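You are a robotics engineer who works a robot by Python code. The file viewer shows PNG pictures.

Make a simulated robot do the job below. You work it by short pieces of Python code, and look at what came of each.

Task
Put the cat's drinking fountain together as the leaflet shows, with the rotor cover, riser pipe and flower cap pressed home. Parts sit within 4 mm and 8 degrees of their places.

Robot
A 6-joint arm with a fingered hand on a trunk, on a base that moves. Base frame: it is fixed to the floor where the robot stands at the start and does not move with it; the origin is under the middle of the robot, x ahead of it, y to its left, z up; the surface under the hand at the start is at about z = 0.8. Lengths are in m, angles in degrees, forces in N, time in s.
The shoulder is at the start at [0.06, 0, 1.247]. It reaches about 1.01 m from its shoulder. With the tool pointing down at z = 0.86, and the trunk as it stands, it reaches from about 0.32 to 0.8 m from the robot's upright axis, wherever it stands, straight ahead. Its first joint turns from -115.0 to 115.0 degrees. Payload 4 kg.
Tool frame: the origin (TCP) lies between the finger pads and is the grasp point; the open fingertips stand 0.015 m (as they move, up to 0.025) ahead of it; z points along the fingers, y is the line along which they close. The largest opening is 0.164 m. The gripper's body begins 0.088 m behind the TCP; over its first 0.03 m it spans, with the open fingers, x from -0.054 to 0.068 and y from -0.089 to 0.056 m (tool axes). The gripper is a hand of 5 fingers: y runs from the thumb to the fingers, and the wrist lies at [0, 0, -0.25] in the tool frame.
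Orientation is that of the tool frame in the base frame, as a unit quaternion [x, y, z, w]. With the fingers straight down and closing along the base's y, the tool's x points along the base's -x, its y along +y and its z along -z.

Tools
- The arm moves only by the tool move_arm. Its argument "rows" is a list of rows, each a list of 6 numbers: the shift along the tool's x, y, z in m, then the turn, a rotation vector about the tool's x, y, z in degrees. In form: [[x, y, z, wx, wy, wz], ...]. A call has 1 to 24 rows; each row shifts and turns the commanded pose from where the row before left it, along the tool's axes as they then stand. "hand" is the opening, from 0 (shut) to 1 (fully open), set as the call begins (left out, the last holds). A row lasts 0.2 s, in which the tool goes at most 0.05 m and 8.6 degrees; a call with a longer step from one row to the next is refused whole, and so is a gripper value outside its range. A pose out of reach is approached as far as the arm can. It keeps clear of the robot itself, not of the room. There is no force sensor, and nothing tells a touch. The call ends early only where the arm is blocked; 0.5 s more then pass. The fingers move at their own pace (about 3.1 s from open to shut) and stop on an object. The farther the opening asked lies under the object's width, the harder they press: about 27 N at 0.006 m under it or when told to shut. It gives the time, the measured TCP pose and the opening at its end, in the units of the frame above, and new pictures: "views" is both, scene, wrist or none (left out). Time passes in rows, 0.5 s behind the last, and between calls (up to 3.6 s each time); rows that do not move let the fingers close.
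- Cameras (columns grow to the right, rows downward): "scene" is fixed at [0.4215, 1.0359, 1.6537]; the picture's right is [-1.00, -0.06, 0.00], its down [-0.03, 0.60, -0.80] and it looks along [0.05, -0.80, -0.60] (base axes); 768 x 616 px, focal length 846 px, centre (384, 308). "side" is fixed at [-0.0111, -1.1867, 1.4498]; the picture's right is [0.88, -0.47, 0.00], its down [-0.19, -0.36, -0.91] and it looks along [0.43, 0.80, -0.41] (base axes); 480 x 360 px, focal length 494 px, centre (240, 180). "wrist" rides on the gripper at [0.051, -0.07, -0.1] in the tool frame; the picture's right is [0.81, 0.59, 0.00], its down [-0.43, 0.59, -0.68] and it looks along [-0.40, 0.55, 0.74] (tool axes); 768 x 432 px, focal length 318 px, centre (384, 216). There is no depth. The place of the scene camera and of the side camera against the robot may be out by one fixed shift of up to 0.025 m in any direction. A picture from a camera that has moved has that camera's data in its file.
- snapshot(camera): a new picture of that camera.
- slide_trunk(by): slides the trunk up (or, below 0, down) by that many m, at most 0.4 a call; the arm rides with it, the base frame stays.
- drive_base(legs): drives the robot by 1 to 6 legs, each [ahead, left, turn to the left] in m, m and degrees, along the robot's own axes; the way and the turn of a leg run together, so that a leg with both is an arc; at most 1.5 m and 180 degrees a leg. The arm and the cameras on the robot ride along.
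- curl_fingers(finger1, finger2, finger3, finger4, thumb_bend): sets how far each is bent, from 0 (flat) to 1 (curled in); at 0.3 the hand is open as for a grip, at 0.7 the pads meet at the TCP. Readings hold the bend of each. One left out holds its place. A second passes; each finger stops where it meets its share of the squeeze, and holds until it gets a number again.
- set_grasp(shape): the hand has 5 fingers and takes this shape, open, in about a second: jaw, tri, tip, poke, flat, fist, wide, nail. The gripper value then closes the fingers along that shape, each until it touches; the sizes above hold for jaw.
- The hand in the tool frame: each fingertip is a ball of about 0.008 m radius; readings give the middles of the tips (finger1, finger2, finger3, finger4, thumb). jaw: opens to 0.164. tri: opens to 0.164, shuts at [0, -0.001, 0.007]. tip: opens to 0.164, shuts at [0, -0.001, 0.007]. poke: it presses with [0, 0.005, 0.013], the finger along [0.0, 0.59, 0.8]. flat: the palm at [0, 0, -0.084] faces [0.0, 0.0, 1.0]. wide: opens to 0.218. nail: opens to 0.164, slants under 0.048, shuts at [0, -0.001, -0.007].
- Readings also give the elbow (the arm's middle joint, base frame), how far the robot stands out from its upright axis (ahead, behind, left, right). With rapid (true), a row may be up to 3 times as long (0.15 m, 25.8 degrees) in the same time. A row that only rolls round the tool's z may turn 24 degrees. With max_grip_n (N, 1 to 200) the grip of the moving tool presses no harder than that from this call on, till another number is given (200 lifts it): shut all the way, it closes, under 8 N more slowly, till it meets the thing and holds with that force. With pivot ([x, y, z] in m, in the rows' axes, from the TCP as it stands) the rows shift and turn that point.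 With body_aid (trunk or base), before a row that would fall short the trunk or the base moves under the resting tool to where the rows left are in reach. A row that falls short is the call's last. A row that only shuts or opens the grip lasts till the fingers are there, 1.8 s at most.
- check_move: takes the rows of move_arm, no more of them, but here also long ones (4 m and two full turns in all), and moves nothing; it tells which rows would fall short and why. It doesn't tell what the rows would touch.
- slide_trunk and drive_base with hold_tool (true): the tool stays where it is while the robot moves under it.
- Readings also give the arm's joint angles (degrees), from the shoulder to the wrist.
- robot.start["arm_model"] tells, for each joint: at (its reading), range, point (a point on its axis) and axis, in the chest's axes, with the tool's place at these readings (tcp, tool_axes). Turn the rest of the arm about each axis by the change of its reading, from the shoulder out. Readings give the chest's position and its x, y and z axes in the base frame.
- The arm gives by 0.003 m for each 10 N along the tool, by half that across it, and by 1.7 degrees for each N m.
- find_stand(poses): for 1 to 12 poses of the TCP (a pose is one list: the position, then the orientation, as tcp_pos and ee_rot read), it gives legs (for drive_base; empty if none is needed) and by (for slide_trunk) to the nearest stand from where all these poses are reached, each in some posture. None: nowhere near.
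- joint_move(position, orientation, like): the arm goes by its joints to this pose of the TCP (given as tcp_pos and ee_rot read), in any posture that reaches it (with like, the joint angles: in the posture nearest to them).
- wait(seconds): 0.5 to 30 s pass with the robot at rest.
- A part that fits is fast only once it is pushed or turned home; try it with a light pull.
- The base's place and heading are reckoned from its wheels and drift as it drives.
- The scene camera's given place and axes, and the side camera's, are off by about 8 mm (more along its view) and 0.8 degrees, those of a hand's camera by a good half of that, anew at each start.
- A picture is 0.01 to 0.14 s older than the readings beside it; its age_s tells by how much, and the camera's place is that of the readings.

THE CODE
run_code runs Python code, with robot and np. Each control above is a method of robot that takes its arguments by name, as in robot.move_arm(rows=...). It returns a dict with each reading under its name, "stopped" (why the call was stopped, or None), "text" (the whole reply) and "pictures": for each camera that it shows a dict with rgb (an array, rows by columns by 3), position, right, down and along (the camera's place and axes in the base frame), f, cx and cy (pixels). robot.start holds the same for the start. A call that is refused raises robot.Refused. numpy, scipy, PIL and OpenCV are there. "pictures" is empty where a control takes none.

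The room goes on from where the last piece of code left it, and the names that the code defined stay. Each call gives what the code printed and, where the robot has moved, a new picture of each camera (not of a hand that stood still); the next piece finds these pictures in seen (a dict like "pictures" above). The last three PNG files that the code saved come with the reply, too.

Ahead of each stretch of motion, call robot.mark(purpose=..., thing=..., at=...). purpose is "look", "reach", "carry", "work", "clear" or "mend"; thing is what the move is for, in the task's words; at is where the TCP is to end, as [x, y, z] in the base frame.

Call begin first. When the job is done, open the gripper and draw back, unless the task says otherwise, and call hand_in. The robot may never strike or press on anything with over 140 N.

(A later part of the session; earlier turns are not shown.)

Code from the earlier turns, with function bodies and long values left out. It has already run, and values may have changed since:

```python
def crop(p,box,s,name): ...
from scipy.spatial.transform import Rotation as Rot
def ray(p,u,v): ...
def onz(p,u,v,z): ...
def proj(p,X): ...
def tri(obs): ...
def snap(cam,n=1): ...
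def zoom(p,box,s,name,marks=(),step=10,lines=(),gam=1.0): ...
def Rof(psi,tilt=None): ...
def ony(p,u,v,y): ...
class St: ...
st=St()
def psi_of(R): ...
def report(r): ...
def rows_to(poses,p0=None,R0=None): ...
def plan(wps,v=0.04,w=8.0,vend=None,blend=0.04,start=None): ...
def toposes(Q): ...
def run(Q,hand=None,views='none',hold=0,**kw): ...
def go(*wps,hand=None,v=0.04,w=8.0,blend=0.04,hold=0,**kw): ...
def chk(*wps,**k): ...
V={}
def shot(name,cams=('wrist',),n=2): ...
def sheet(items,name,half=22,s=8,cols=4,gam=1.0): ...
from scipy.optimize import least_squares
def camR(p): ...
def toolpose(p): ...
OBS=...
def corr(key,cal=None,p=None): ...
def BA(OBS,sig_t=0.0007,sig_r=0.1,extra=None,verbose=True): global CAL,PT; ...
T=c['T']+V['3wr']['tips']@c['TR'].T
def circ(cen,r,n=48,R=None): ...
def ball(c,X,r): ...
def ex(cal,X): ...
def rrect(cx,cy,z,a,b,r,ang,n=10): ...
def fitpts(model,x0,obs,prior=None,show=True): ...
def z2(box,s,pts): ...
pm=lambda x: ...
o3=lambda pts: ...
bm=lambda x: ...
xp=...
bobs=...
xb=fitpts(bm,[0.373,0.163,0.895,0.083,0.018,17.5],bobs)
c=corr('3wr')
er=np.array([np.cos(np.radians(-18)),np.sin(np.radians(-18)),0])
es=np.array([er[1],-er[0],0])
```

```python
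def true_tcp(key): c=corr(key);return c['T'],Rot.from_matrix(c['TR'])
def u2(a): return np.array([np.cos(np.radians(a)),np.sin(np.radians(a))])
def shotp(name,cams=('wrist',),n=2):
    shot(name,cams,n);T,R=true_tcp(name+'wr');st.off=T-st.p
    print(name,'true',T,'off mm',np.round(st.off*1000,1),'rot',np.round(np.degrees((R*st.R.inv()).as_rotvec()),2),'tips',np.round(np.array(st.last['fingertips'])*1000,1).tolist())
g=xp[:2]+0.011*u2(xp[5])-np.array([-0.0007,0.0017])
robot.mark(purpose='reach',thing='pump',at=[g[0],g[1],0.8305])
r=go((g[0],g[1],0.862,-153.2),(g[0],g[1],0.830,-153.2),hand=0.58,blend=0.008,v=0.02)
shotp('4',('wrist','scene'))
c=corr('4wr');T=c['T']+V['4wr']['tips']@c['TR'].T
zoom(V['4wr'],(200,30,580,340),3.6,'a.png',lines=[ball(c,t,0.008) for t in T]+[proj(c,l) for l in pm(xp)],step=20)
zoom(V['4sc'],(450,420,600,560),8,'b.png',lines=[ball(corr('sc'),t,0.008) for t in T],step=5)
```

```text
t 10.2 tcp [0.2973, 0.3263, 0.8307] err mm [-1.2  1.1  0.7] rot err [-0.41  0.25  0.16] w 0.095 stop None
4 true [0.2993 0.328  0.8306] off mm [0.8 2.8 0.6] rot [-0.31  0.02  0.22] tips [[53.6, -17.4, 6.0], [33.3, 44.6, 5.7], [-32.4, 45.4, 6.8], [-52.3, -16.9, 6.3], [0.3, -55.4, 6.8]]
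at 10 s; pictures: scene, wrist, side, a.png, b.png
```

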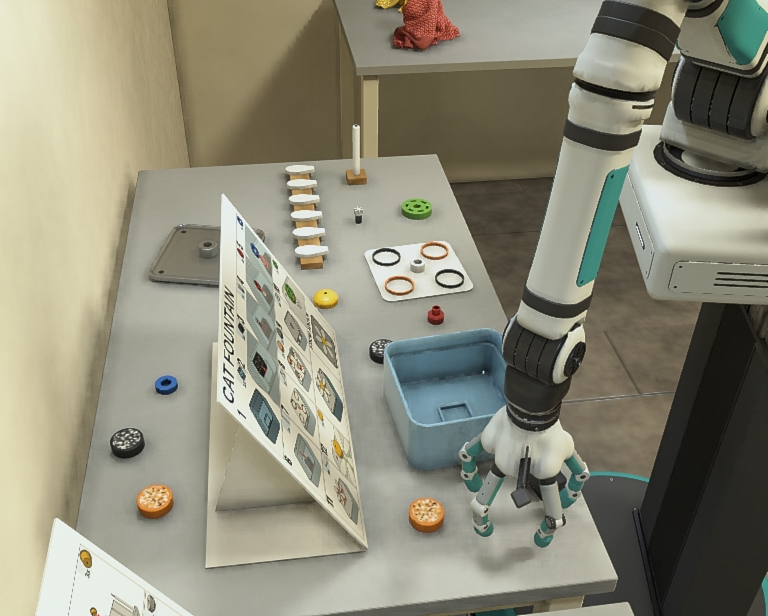

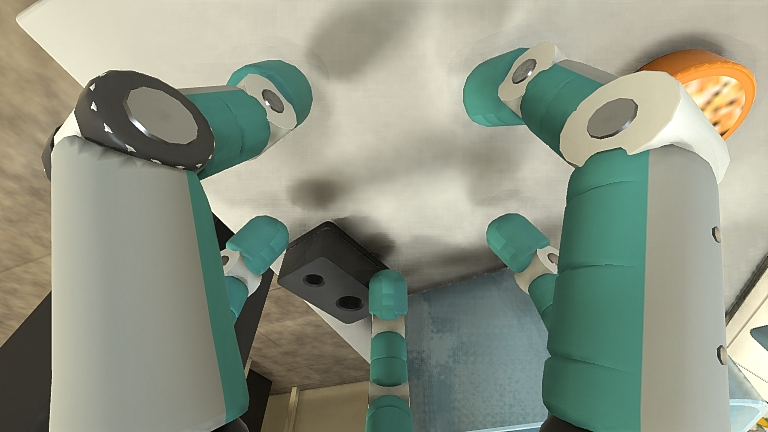

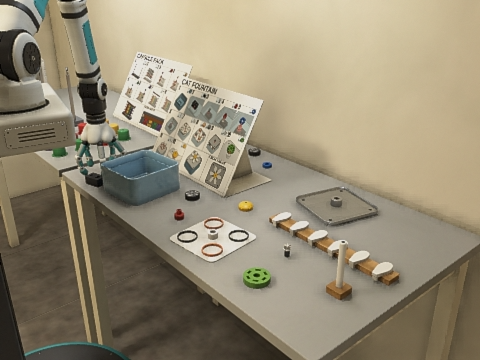

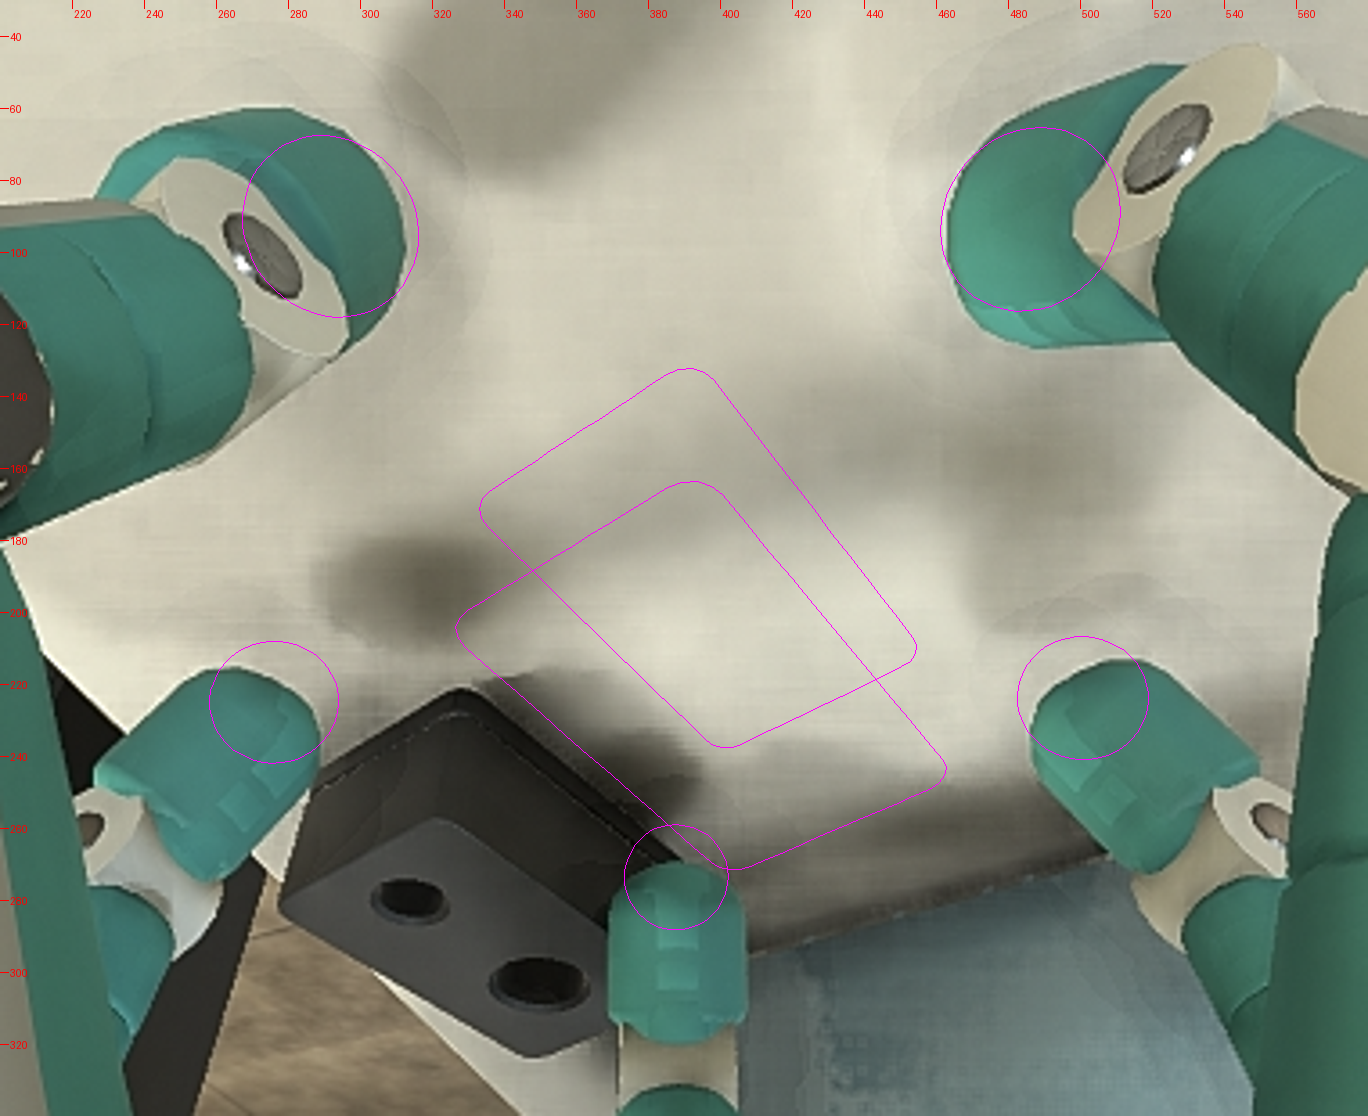

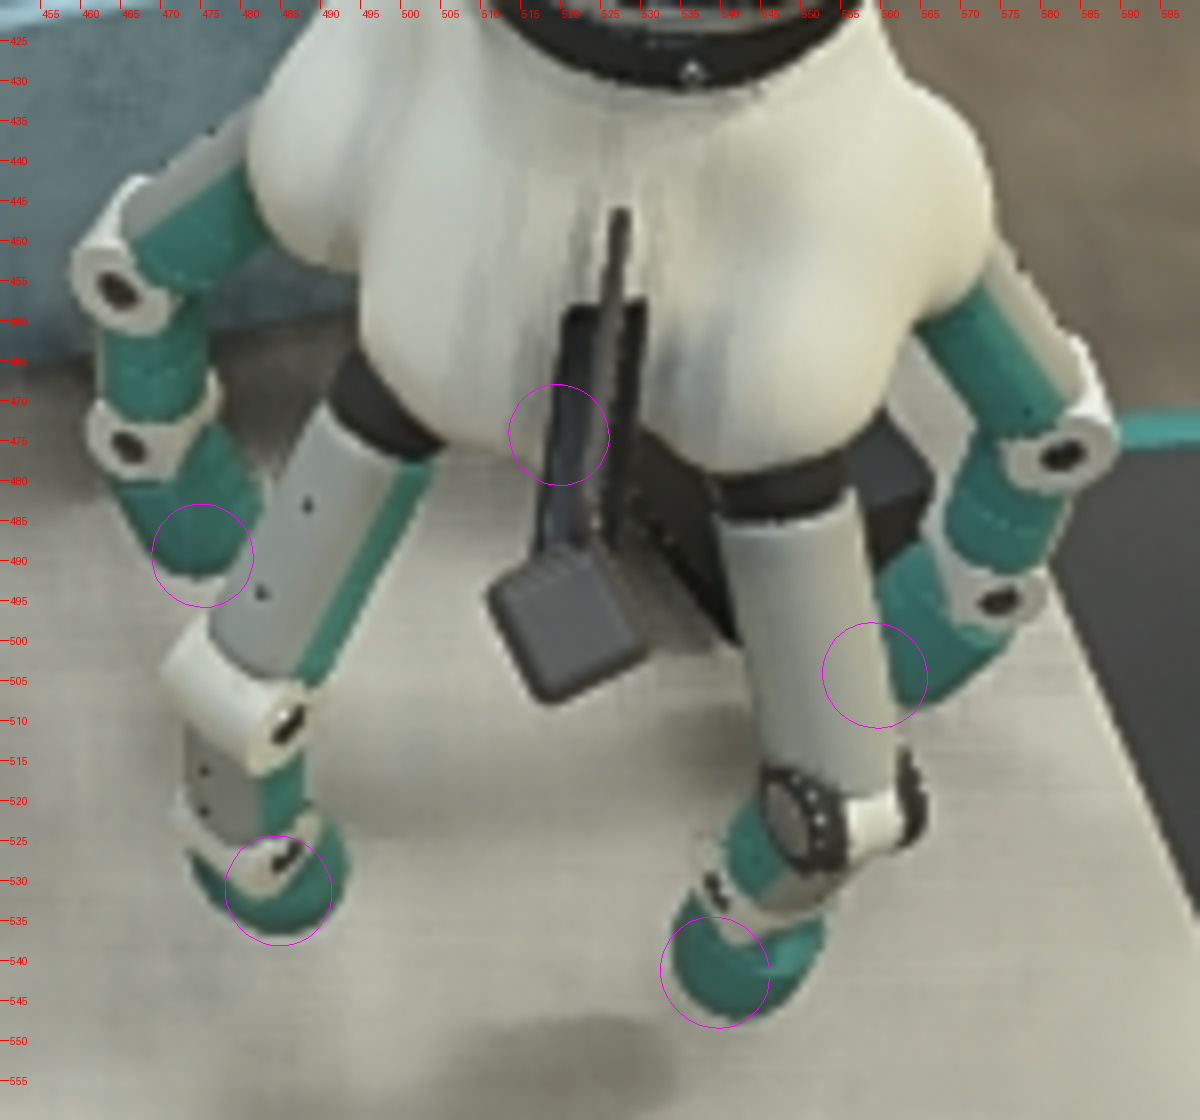

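```python
Q=plan([(g[0],g[1],0.862,-153.2),(g[0],g[1],0.830,-153.2)],blend=0.008,v=0.02,start=[0.302,0.329,0.905,-64])
print(Q)
print(np.array(rows_to(toposes(Q),np.array([0.302,0.329,0.905]),Rof(-64))))
print(st.last['text'])
shot('4b',('wrist','scene','side'))
c=corr('4wr')
o4=lambda pts:z2((200,30),3.6,pts)
for uv in o4([(410,900),(539,982)]):print(onz(c,*uv,xp[2]))
print(onz(c,*o4([(461,688)])[0],xp[6]),onz(c,*o4([(437,818)])[0],xp[2]))
zoom(V['4bwr'],(260,200,420,340),8,'a.png',gam=0.6)
zoom(V['4bsi'],(60,110,200,220),8,'b.png',gam=0.7)
```

```text
[[   0.3018    0.3288    0.9031  -67.9452    0.        0.    ]
 [   0.3015    0.3285    0.8993  -75.8355    0.        0.    ]
 [   0.3012    0.3282    0.8955  -83.7258    0.        0.    ]
 [   0.3009    0.3278    0.8917  -91.6161    0.        0.    ]
 [   0.3006    0.3275    0.8879  -99.5064    0.        0.    ]
 [   0.3003    0.3272    0.8841 -107.3967    0.        0.    ]
 [   0.3       0.3268    0.8803 -115.2871    0.        0.    ]
 [   0.2997    0.3265    0.8765 -123.1774    0.        0.    ]
 [   0.2994    0.3261    0.8727 -131.0677    0.        0.    ]
 [   0.299     0.3258    0.8688 -138.958     0.        0.    ]
 [   0.2987    0.3255    0.8639 -146.8483    0.        0.    ]
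 [   0.2985    0.3252    0.8517 -153.2       0.        0.    ]
 [   0.2985    0.3252    0.8369 -153.2       0.        0.    ]
 [   0.2985    0.3252    0.83   -153.2       0.        0.    ]]
[[-0.0001 -0.0002  0.0019  0.      0.      3.9452]
 [-0.0002 -0.0004  0.0038  0.      0.      7.8903]
 [-0.0002 -0.0004  0.0038  0.      0.      7.8903]
 [-0.0003 -0.0003  0.0038  0.      0.      7.8903]
 [-0.0003 -0.0003  0.0038  0.      0.      7.8903]
 [-0.0004 -0.0003  0.0038  0.      0.      7.8903]
 [-0.0004 -0.0002  0.0038  0.      0.      7.8903]
 [-0.0004 -0.0001  0.0038  0.      0.      7.8903]
 [-0.0005 -0.0001  0.0038  0.      0.      7.8903]
 [-0.0005 -0.      0.0038  0.      0.      7.8903]
 [-0.0005  0.      0.0049  0.      0.      7.8903]
 [-0.0004  0.0001  0.0122  0.      0.      6.3517]
 [ 0.      0.      0.0148  0.      0.      0.    ]
 [ 0.      0.      0.0069  0.      0.      0.    ]]
time: 10.2
tcp_pos: [0.2973, 0.3263, 0.8307]
ee_rot: [0.972, 0.233, -0.003, 0.003]
width: 0.095
shape: jaw
bend: [0.47, 0.47, 0.47, 0.47, 0.47]
fingertips: [[0.0536, -0.0174, 0.006], [0.0333, 0.0446, 0.0057], [-0.0324, 0.0454, 0.0068], [-0.0523, -0.0169, 0.0063], [0.0003, -0.0554, 0.0068]]
joint angles: [-53.9, 45.2, 0.0, 122.4, -0.4, 12.6, 117.3]
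elbow: [0.2236, 0.2243, 1.4662]
joints allow a turn about the tool's z of: [50.0, -290.0]
trunk travel left (down, up): [-0.775, 0.215]
robot x, y, heading: [-0.0024, 0.0006, -0.1]
stands out: [0.379, 0.308, 0.443, 0.308]
chest position: [0.0012, 0.0035, 1.2463]
chest axes: [[1.0, 0.0, -0.0008], [0.0, 1.0, -0.0024], [0.0008, 0.0024, 1.0]]
[0.2537 0.2849 0.8325]
[0.267  0.2604 0.8325]
[0.2637 0.3037 0.809 ] [0.263  0.3022 0.8325]
at 10 s; pictures: a.png, b.png
```

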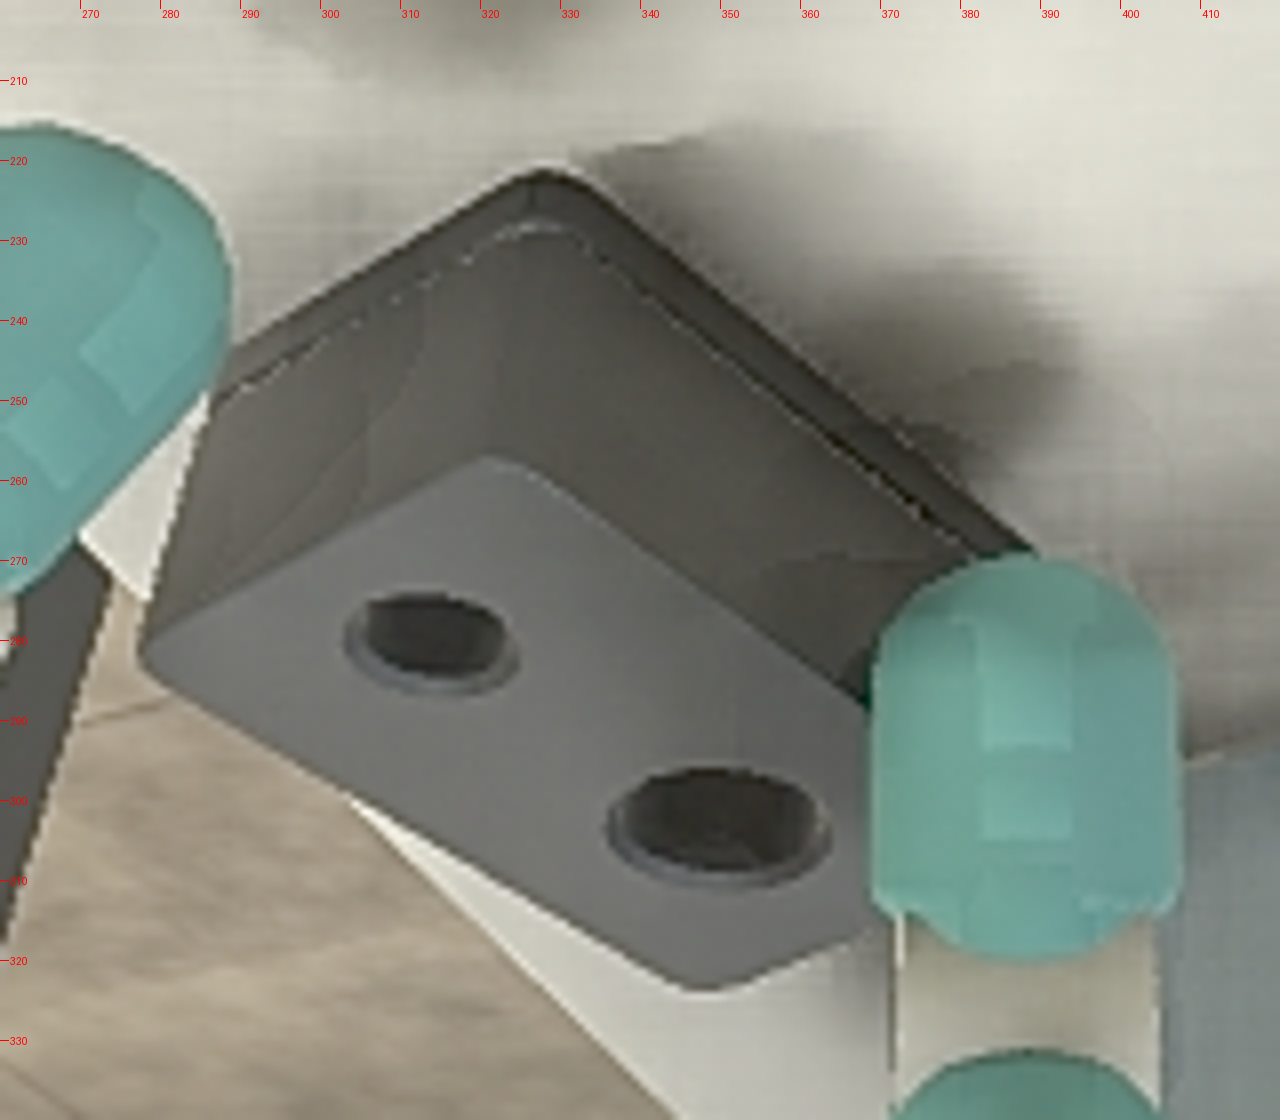

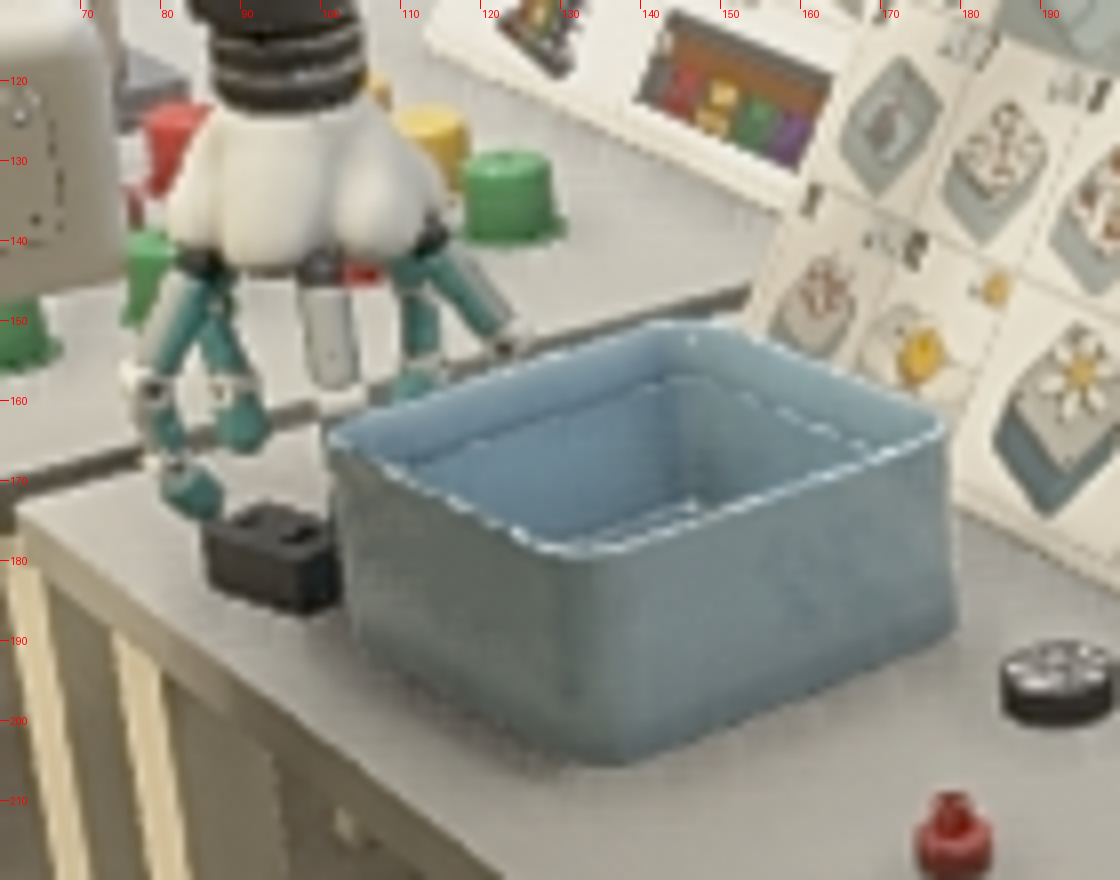

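```python
o4=lambda pts:z2((260,200),8,pts)
pm2=lambda x:pm([x[0],x[1],xp[2],xp[3],xp[4],x[2],xp[6]])+[circ([*(x[:2]+0.0171*u2(x[2])),xp[2]],0.0057),circ([*(x[:2]-0.0111*u2(x[2])),xp[2]],0.0076)]
x2=fitpts(pm2,[0.2617,0.27,118.5],[('4bwr',0,o4([(250,580),(400,497),(600,505),(800,655),(250,740),(450,860),(620,960),(800,960)])),('4bwr',1,o4([(300,305),(450,215),(650,240),(850,400),(980,505)])),
  ('4bwr',2,o4([(346,635),(519,655),(440,696),(420,592)])),('4bwr',3,o4([(607,822),(831,830),(725,888),(715,766)]))])
g=x2[:2]+0.0125*u2(x2[2])-np.array([0.0005,0.0025]);psi=x2[2]-270
robot.mark(purpose='mend',thing='pump',at=[g[0],g[1],0.8305])
r=go((st.p[0],st.p[1],0.866,-153.2),(g[0],g[1],0.866,psi),hand=0.54,blend=0.012,v=0.02)
shotp('5',('wrist','scene'))
c=corr('5wr');T=c['T']+V['5wr']['tips']@c['TR'].T
zoom(V['5wr'],(200,30,580,340),3.6,'a.png',lines=[proj(c,l) for l in pm2(x2)+bm(xb)],step=20)
```

```text
fit [  0.2619   0.2697 117.7451] rms 0.72 n 21
t 11.9 tcp [0.255, 0.2802, 0.8641] err mm [-0.6  1.9 -1.9] rot err [-0.22 -0.05 -0.2 ] w 0.0878 stop None
5 true [0.2551 0.2809 0.8652] off mm [-0.5  2.6 -0.8] rot [-0.2  -0.11 -0.26] tips [[49.2, -16.3, 6.8], [29.8, 41.6, 7.3], [-31.0, 41.8, 7.1], [-49.3, -15.5, 7.4], [-0.4, -53.3, 6.7]]
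at 12 s; pictures: scene, wrist, side, a.png
```

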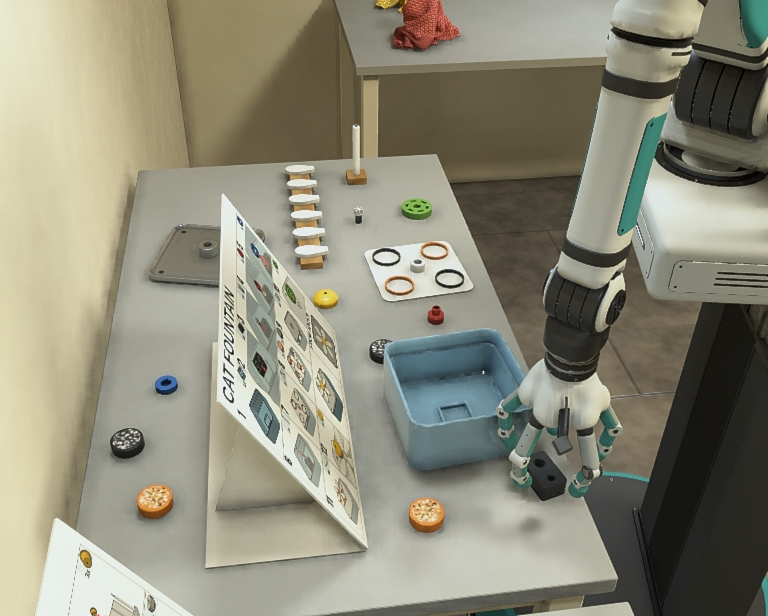

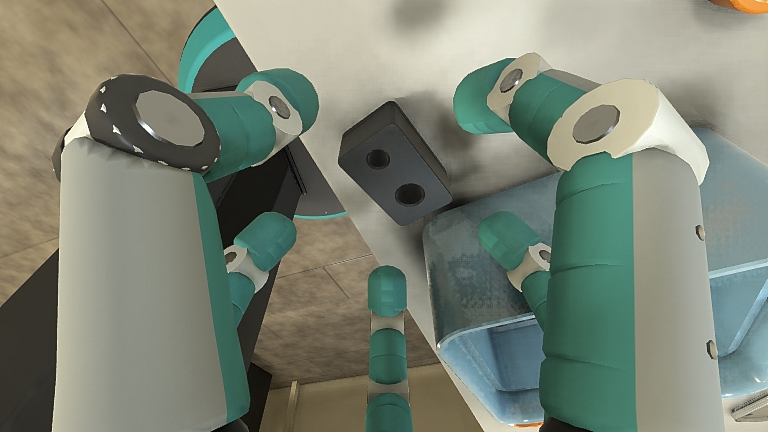

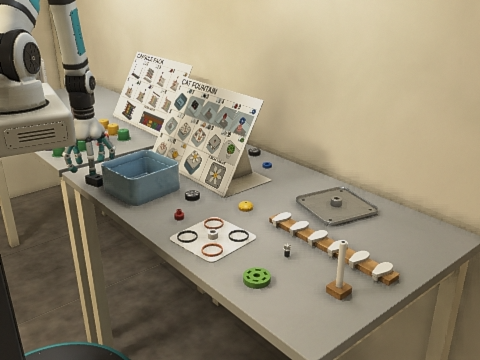

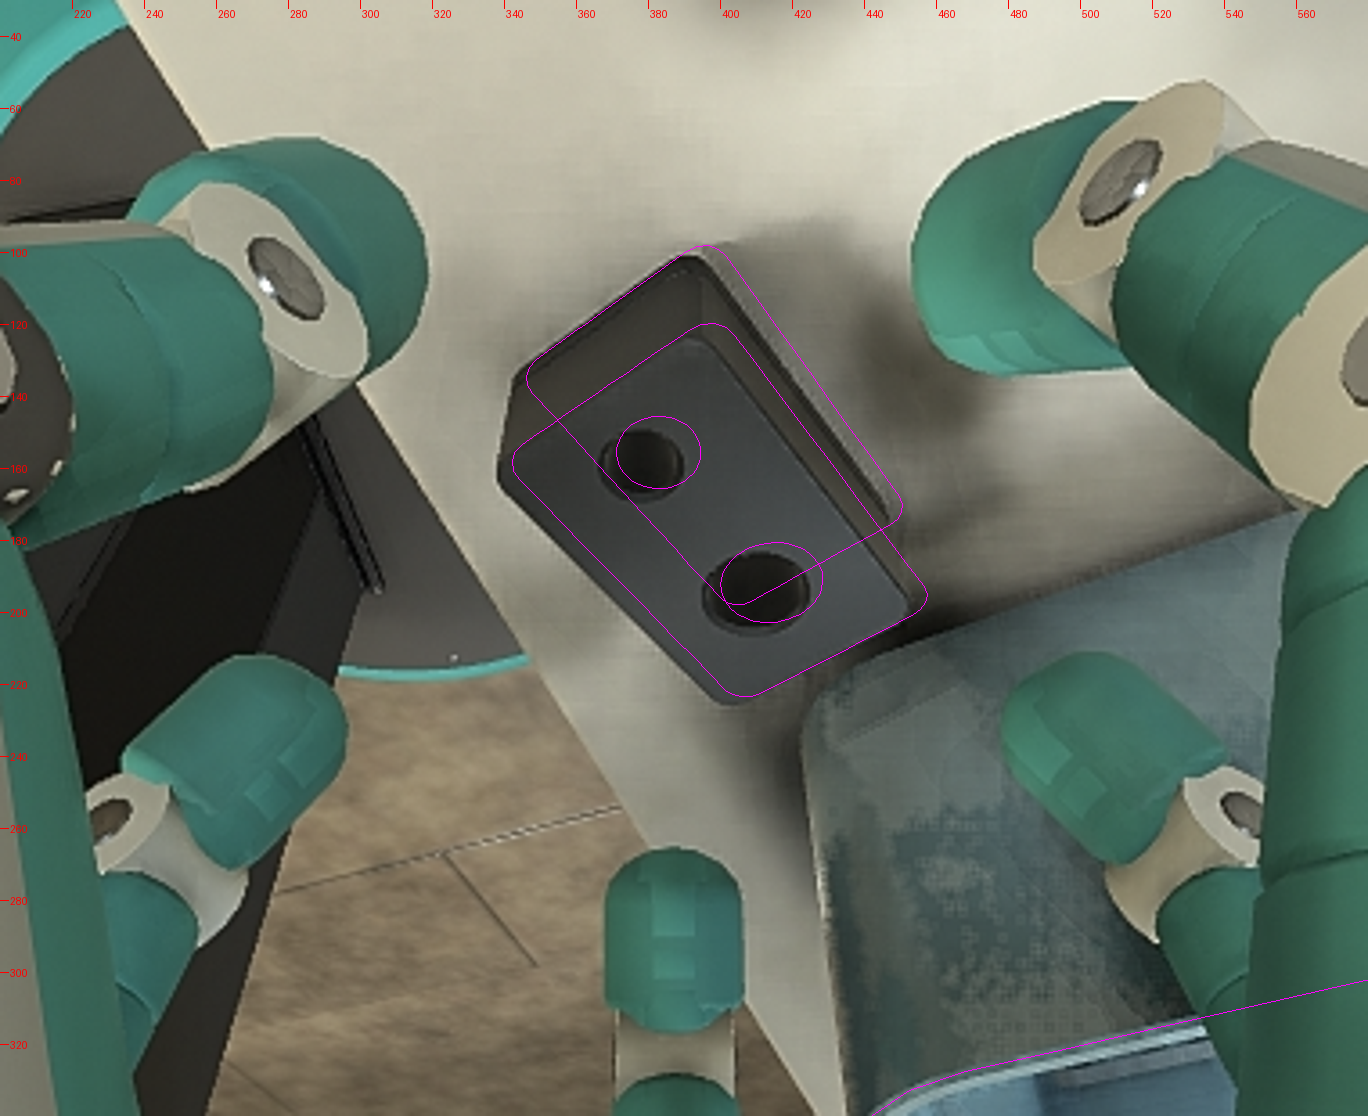

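```python
sheet([('4bwr',314,280.5),('4bwr',350,303),('5wr',378,159),('5wr',410,194.5),('5sc',540,462),('5sc',549,479),('5sc',546,476),('5wr',392,112)],'a.png',gam=0.6)
```

```text
at 12 s; pictures: a.png
```

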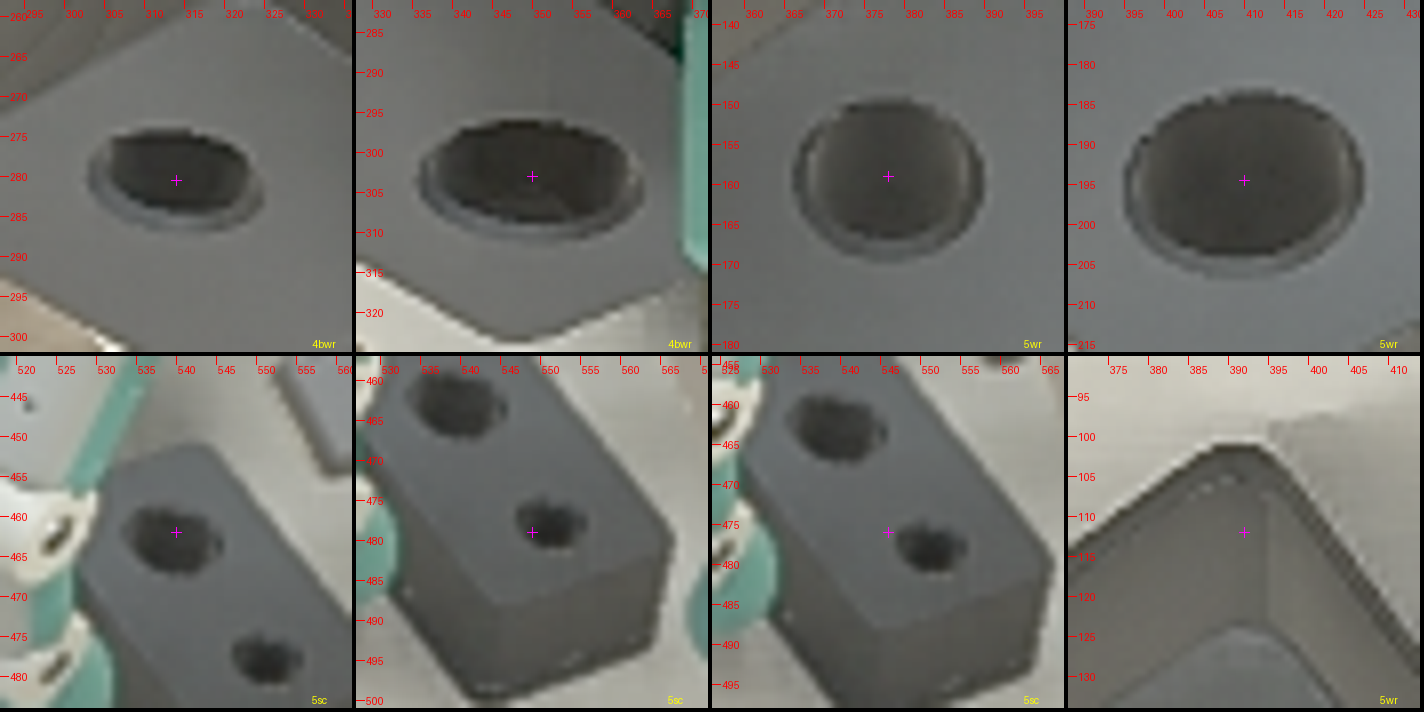

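```python
OBS['pbig2']=[('4bwr',349.9,303.5),('5wr',410.0,194.9),('sc',539.7,463.0)]
OBS['psm2']=[('4bwr',313.9,280.5),('5wr',378.0,159.4),('sc',551.3,477.9)]
ex0=ex
def ex(cal,X): return ex0(cal,X)+[(X[a][2]-X[b][2])/0.0002 for a,b in [('pbig','pbig2'),('pbig','psm2')]]
BA(OBS,extra=ex,verbose=False)
def res(*names):
    for n in names:print(n,PT[n],[(k,*np.round(proj(corr(k),PT[n])-[u_,v],1).tolist()) for k,u_,v in OBS[n]])
res('pbig','psm','pbig2','psm2','sA','sB','sC','sD','blk1')
print(proj(corr('4bwr'),PT['or1s']),proj(corr('4bwr'),PT['or1t']))
zoom(V['4bwr'],(640,40,768,150),8,'a.png',marks=[proj(corr('4bwr'),PT['or1s']),proj(corr('4bwr'),PT['or1t'])])
```

```text
cost 18.585164268409958 206 129
w [ 0.64 -2.79 -0.42 -0.24 -0.06  0.33] +- [0.9  1.09 3.8  0.16 0.15 0.13]
sc [ 4.86 -3.02 -5.59 -0.05  0.61  0.39] +- [4.32 2.39 6.29 0.2  0.21 0.12]
si [ 8.66  7.15 -2.04 -0.14 -0.    0.21] +- [4.36 4.23 5.39 0.2  0.21 0.16]
0wr [-0.08 -0.06 -0.11 -0.03  0.01  0.04]
1wr [-0.05 -0.02  0.19  0.02  0.02 -0.02]
2wr [ 0.37 -0.16 -0.09 -0.02 -0.05 -0.01]
3wr [-0.22  0.21 -0.15  0.01 -0.   -0.01]
4bwr [-0.91 -0.07  0.3  -0.    0.   -0.02]
5wr [ 0.86  0.08 -0.11  0.   -0.01  0.  ]
pbig [0.3073 0.307  0.8316] [('3wr', 0.0, -0.2), ('sc', -0.2, -0.2)]
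psm [0.2946 0.3324 0.8316] [('3wr', -0.0, 0.1), ('sc', 0.1, 0.1)]
pbig2 [0.2654 0.2587 0.8316] [('4bwr', -0.2, -0.0), ('5wr', 0.0, -0.0), ('sc', -0.3, -0.1)]
psm2 [0.252  0.2837 0.8316] [('4bwr', 0.1, 0.1), ('5wr', 0.0, -0.0), ('sc', 0.3, 0.1)]
sA [0.3591 0.1387 0.8215] [('1wr', 0.6, -0.5), ('2wr', -0.1, 0.5), ('sc', -0.2, -0.1)]
sB [0.3393 0.1996 0.8215] [('1wr', -0.1, 0.2), ('2wr', 0.0, -0.2)]
sC [0.3794 0.2121 0.8215] [('1wr', 0.1, 0.4), ('2wr', -0.2, -0.2)]
sD [0.3983 0.151  0.8216] [('1wr', -0.3, -0.2), ('2wr', 0.4, -0.3), ('sc', -0.4, -0.1)]
blk1 [0.4832 0.029  0.8232] [('0wr', -0.2, 0.2), ('1wr', -0.0, -0.2), ('2wr', 0.0, -0.0), ('si', -0.1, -0.1)]
[637.2379 161.6554] [715.4093 138.0822]
at 12 s; pictures: a.png
```

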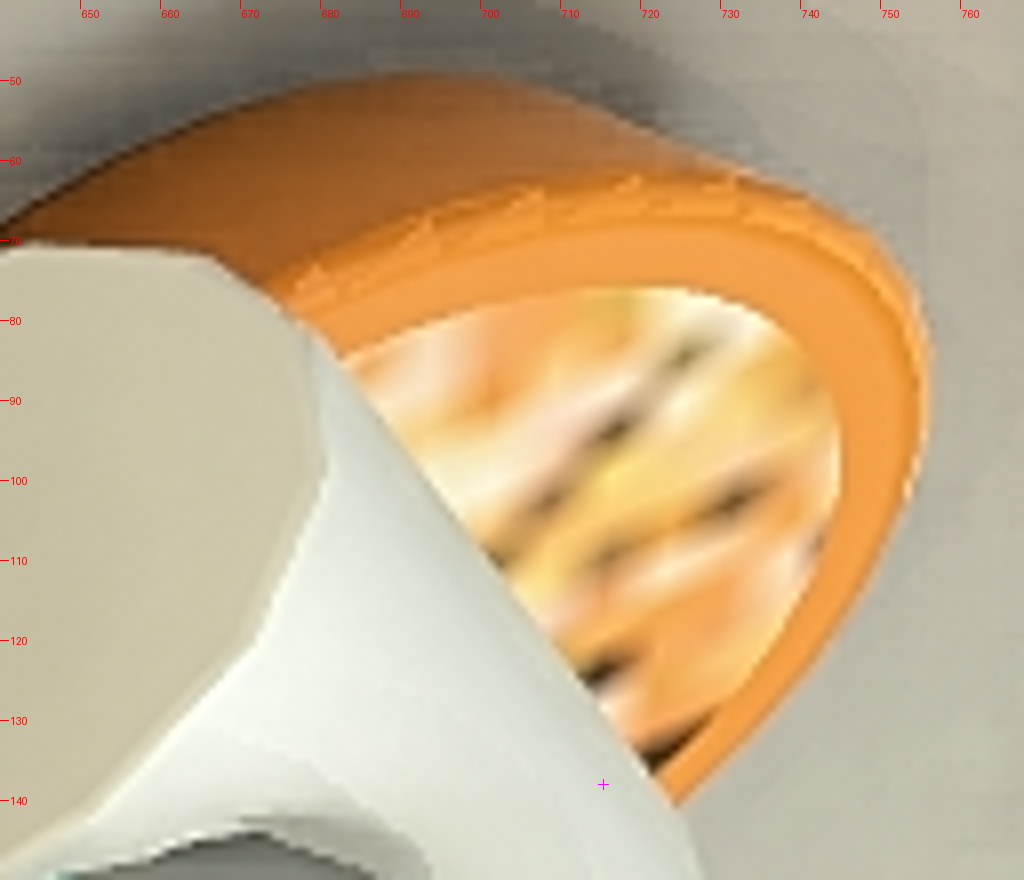

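```python
def grip(hand,n=None,rows=1,**k):
    a=dict(rows=[[0.,0,0,0,0,0]]*rows,hand=float(hand))
    if n is not None:a['max_grip_n']=n
    r=robot.move_arm(**a);report(r);print('tips',np.round(np.array(r['fingertips'])*1000,1).tolist(),r['bend']);return r
r=go((st.p[0]-0.0017,st.p[1]-0.0008,0.830,-151.9),v=0.015)
shotp('6')
c=corr('6wr');x2=np.array([0.2602,0.2685,118.2]);xp[2]=0.8316;xp[6]=0.808
zoom(V['6wr'],(200,30,580,340),3.6,'a.png',lines=[proj(c,l) for l in pm2(x2)+bm(xb)],step=20)
```

```text
t 13.1 tcp [0.2526, 0.2766, 0.8301] err mm [-1.3 -0.9  0.1] rot err [ 0.22  0.06 -0.19] w 0.0879 stop None
6 true [0.2533 0.277  0.8308] off mm [-0.5 -0.5  0.8] rot [ 0.2   0.03 -0.14] tips [[49.2, -16.3, 6.8], [29.8, 41.6, 7.3], [-31.0, 41.8, 7.1], [-49.3, -15.5, 7.4], [-0.4, -53.3, 6.7]]
at 13 s; pictures: scene, wrist, side, a.png
```

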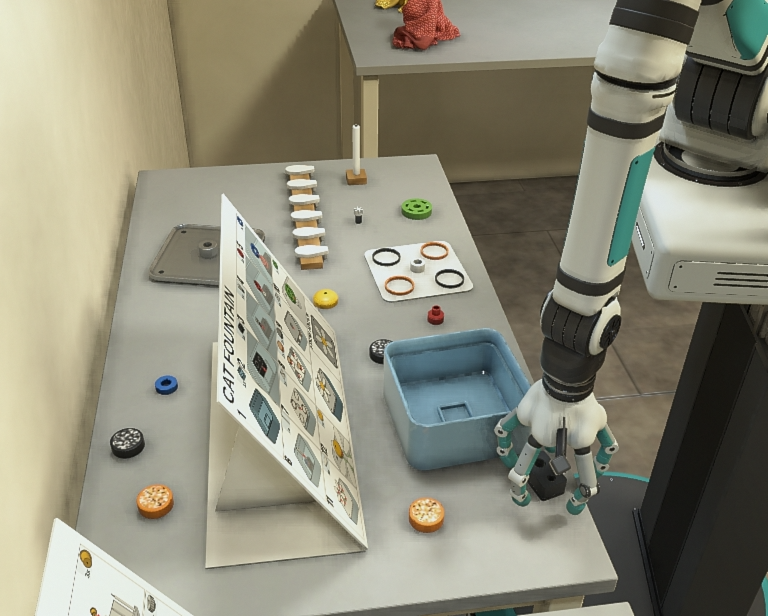

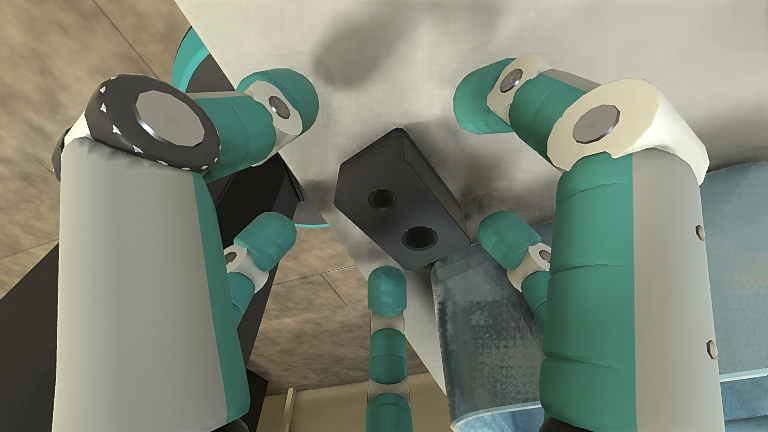

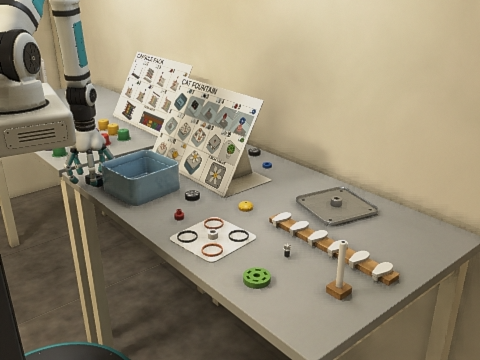

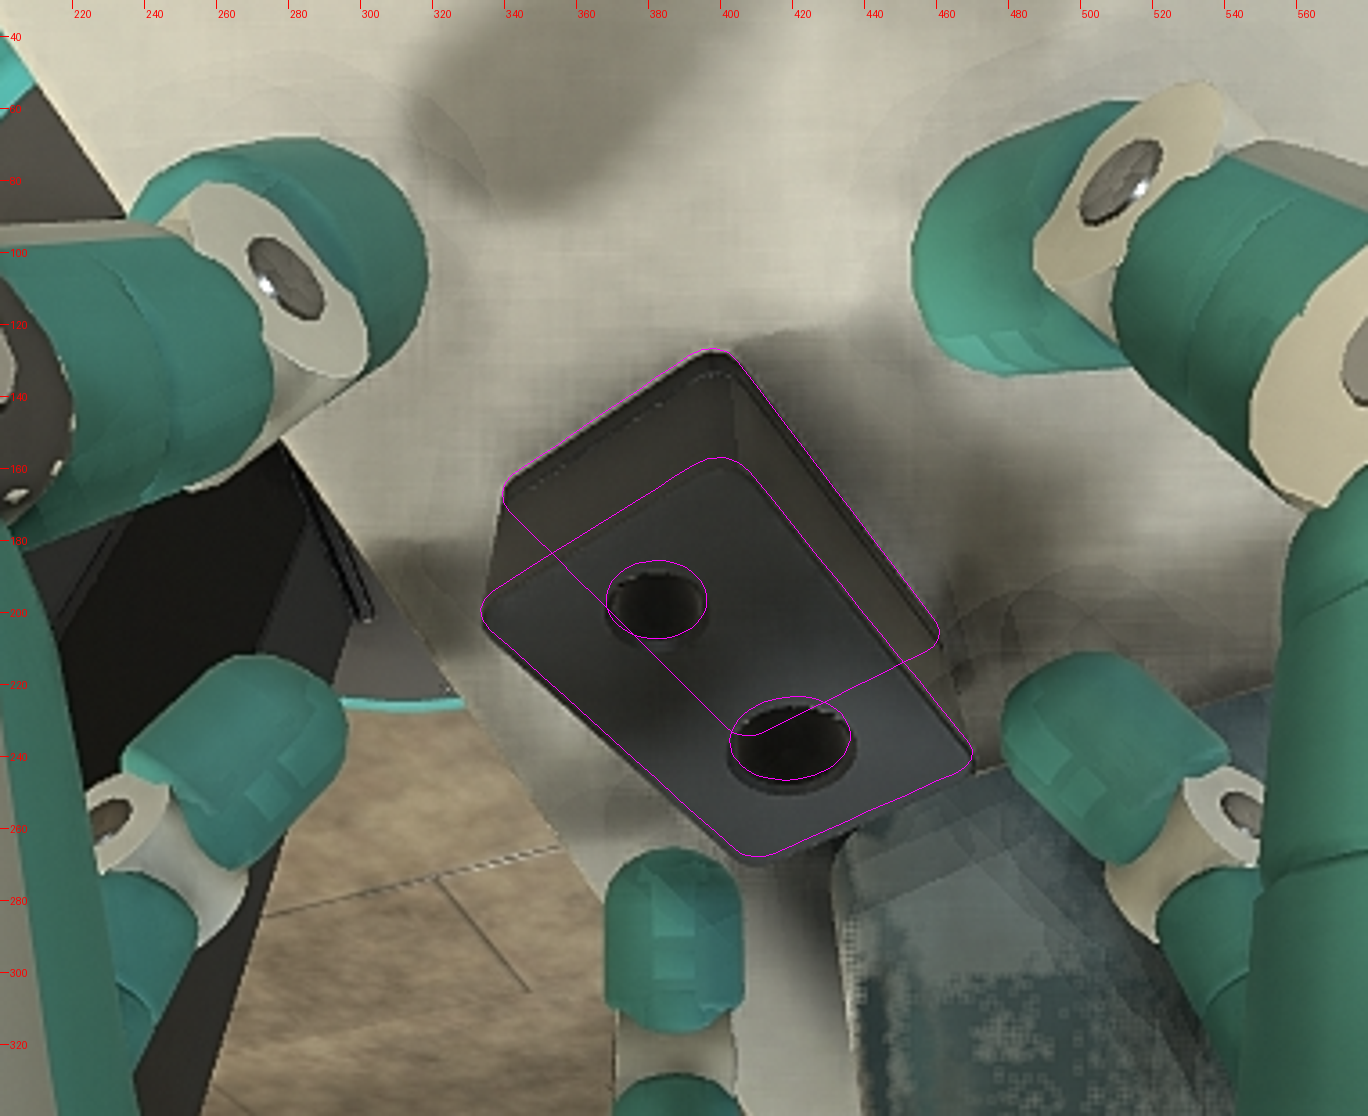

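```python
r=grip(0.0,12)
shotp('7')
c=corr('7wr');T=c['T']+V['7wr']['tips']@c['TR'].T
zoom(V['7wr'],(260,80,540,320),5,'a.png',lines=[proj(c,l) for l in pm2(x2)]+[ball(c,t,0.008) for t in T],step=20,gam=.7)
```

```text
t 15.8 tcp [0.2524, 0.2765, 0.8299] err mm [-1.5 -1.  -0.1] rot err [ 0.22  0.06 -0.19] w 0.0406 stop None
tips [[23.5, -5.3, 6.3], [23.1, 25.5, 4.7], [-24.2, 27.2, 5.4], [-23.7, -5.5, 6.9], [0.2, -22.5, 5.0]] [0.63, 0.58, 0.57, 0.62, 0.62]
7 true [0.2532 0.2769 0.8306] off mm [-0.6 -0.6  0.6] rot [ 0.2   0.03 -0.13] tips [[23.5, -5.3, 6.3], [23.1, 25.5, 4.7], [-24.2, 27.2, 5.4], [-23.7, -5.5, 6.9], [0.2, -22.5, 5.0]]
at 16 s; pictures: scene, wrist, side, a.png
```

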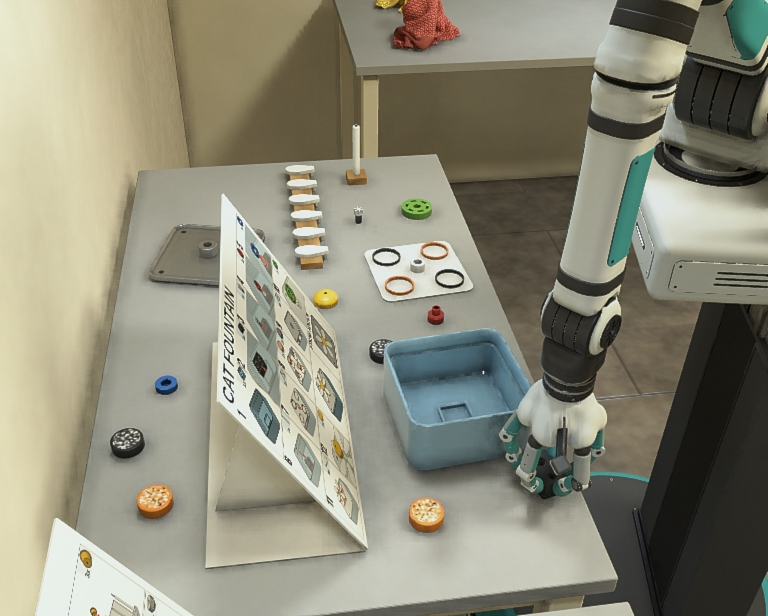

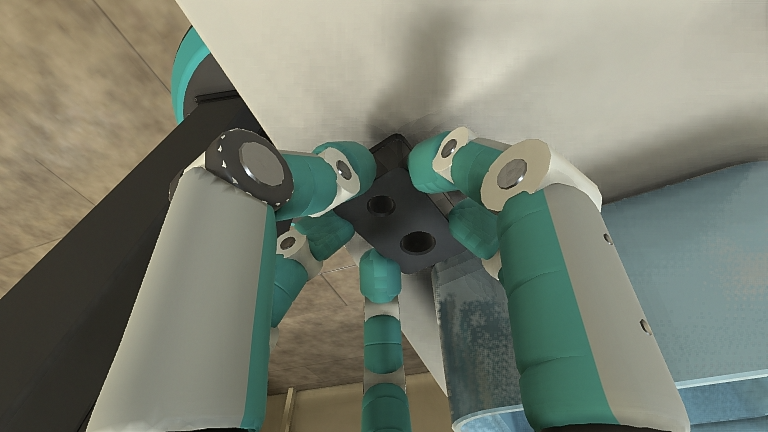

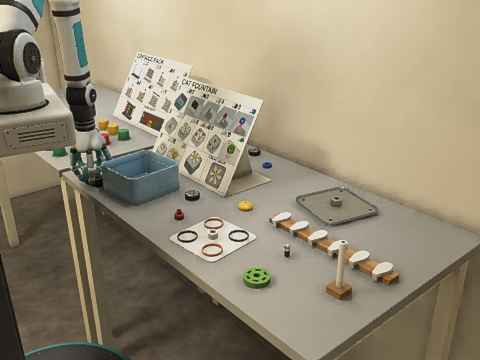

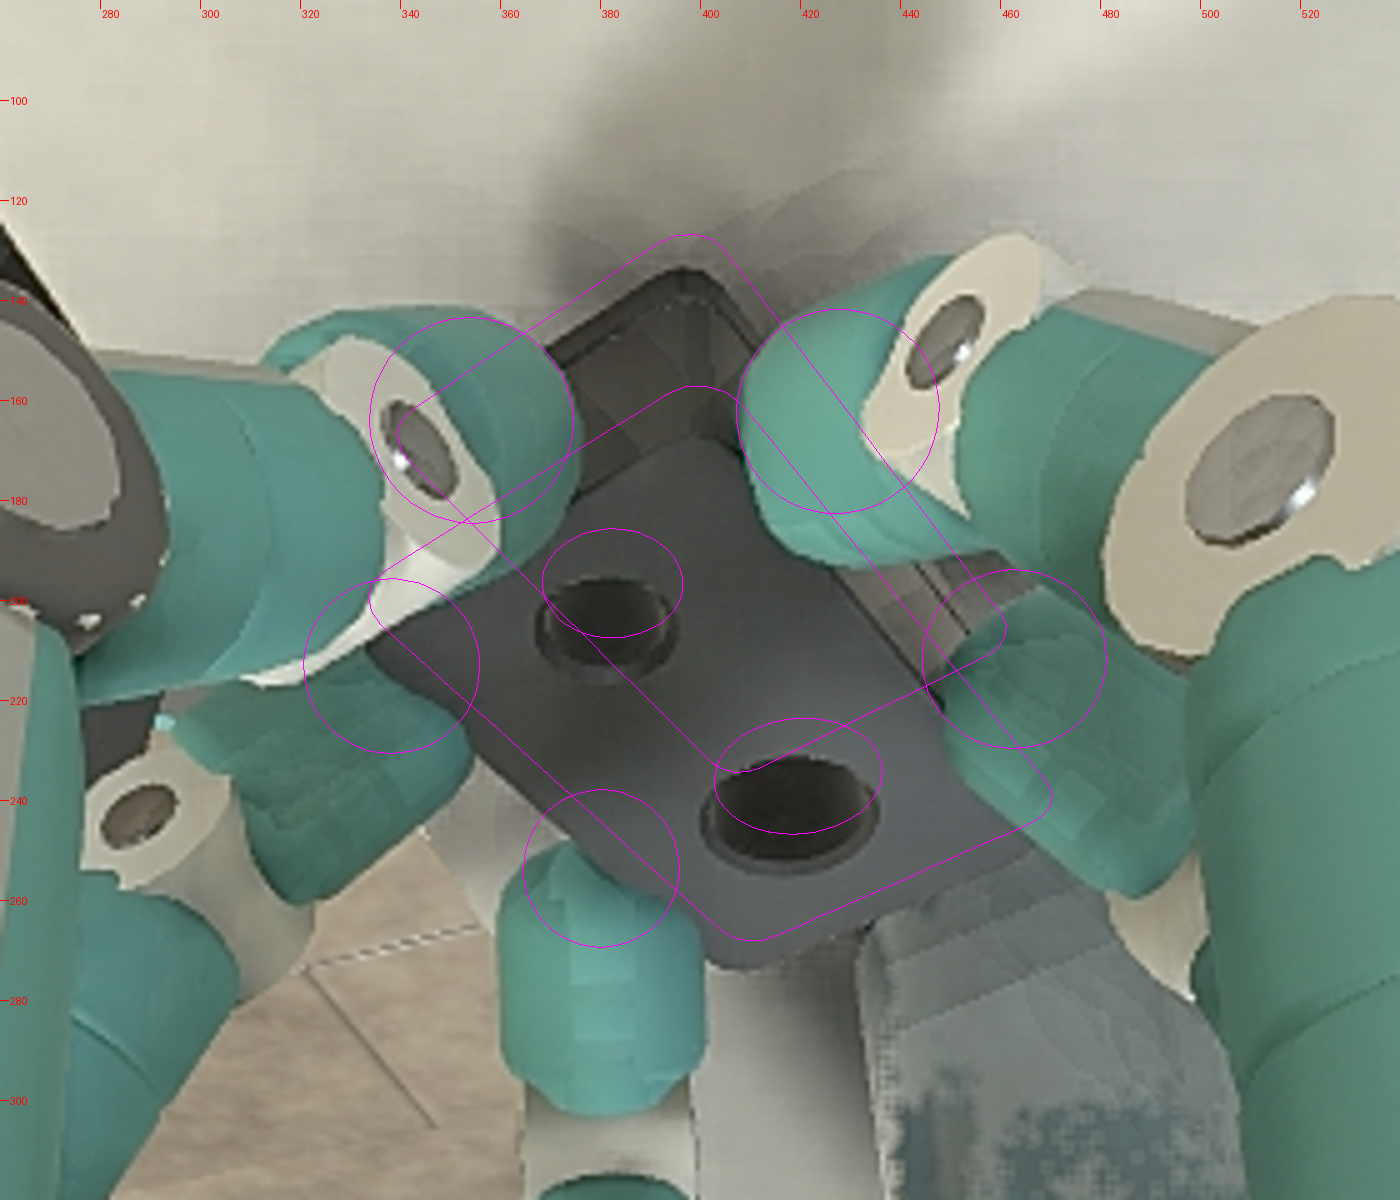

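```python
seat=np.mean([PT[k] for k in ('sA','sB','sC','sD')],0);print(seat)
t=seat[:2]-0.012*u2(107.6)
wps=[(st.p[0],st.p[1],0.94,-151.9),(0.33,0.20,0.945,-40),(t[0],t[1],0.935,17.6),(t[0],t[1],0.868,17.6)]
chk(*wps)
robot.mark(purpose='carry',thing='pump',at=[t[0],t[1],0.837])
r=go(*wps,blend=0.02,v=0.03,w=8.4)
shotp('8',('wrist','scene'))
c=corr('8wr')
seatm=lambda x:[rrect(x[0],x[1],x[2],0.0322,0.0208,0.001,x[3])]
zoom(V['8wr'],(260,40,540,320),4.5,'a.png',lines=[proj(c,l) for l in seatm([*seat,107.6])],step=20,gam=.7)
zoom(V['8sc'],(380,310,545,475),7,'b.png',step=10,gam=.7)
```

```text
[0.3691 0.1754 0.8215]
26 every row is in reach
fingertips at the last pose, as now bent (base frame): [[0.351, 0.153, 0.862], [0.342, 0.182, 0.864], [0.386, 0.198, 0.864], [0.395, 0.167, 0.862], [0.378, 0.144, 0.864]]
t 19.1 tcp [0.3095, 0.2186, 0.9438] err mm [-1.9 -0.4  0. ] rot err [-0.1   0.06 -0.18] w 0.0407 stop None
t 22.1 tcp [0.3713, 0.1637, 0.869] err mm [-1.4 -0.2  1. ] rot err [-0.23 -0.04  0.01] w 0.0413 stop None
8 true [0.3719 0.1634 0.867 ] off mm [-0.8 -0.6 -1. ] rot [-0.2   0.    0.02] tips [[23.4, -5.4, 7.3], [21.4, 26.6, 5.8], [-24.2, 27.2, 5.4], [-22.8, -6.9, 6.2], [-0.8, -23.0, 5.0]]
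at 22 s; pictures: scene, wrist, side, a.png, b.png
```

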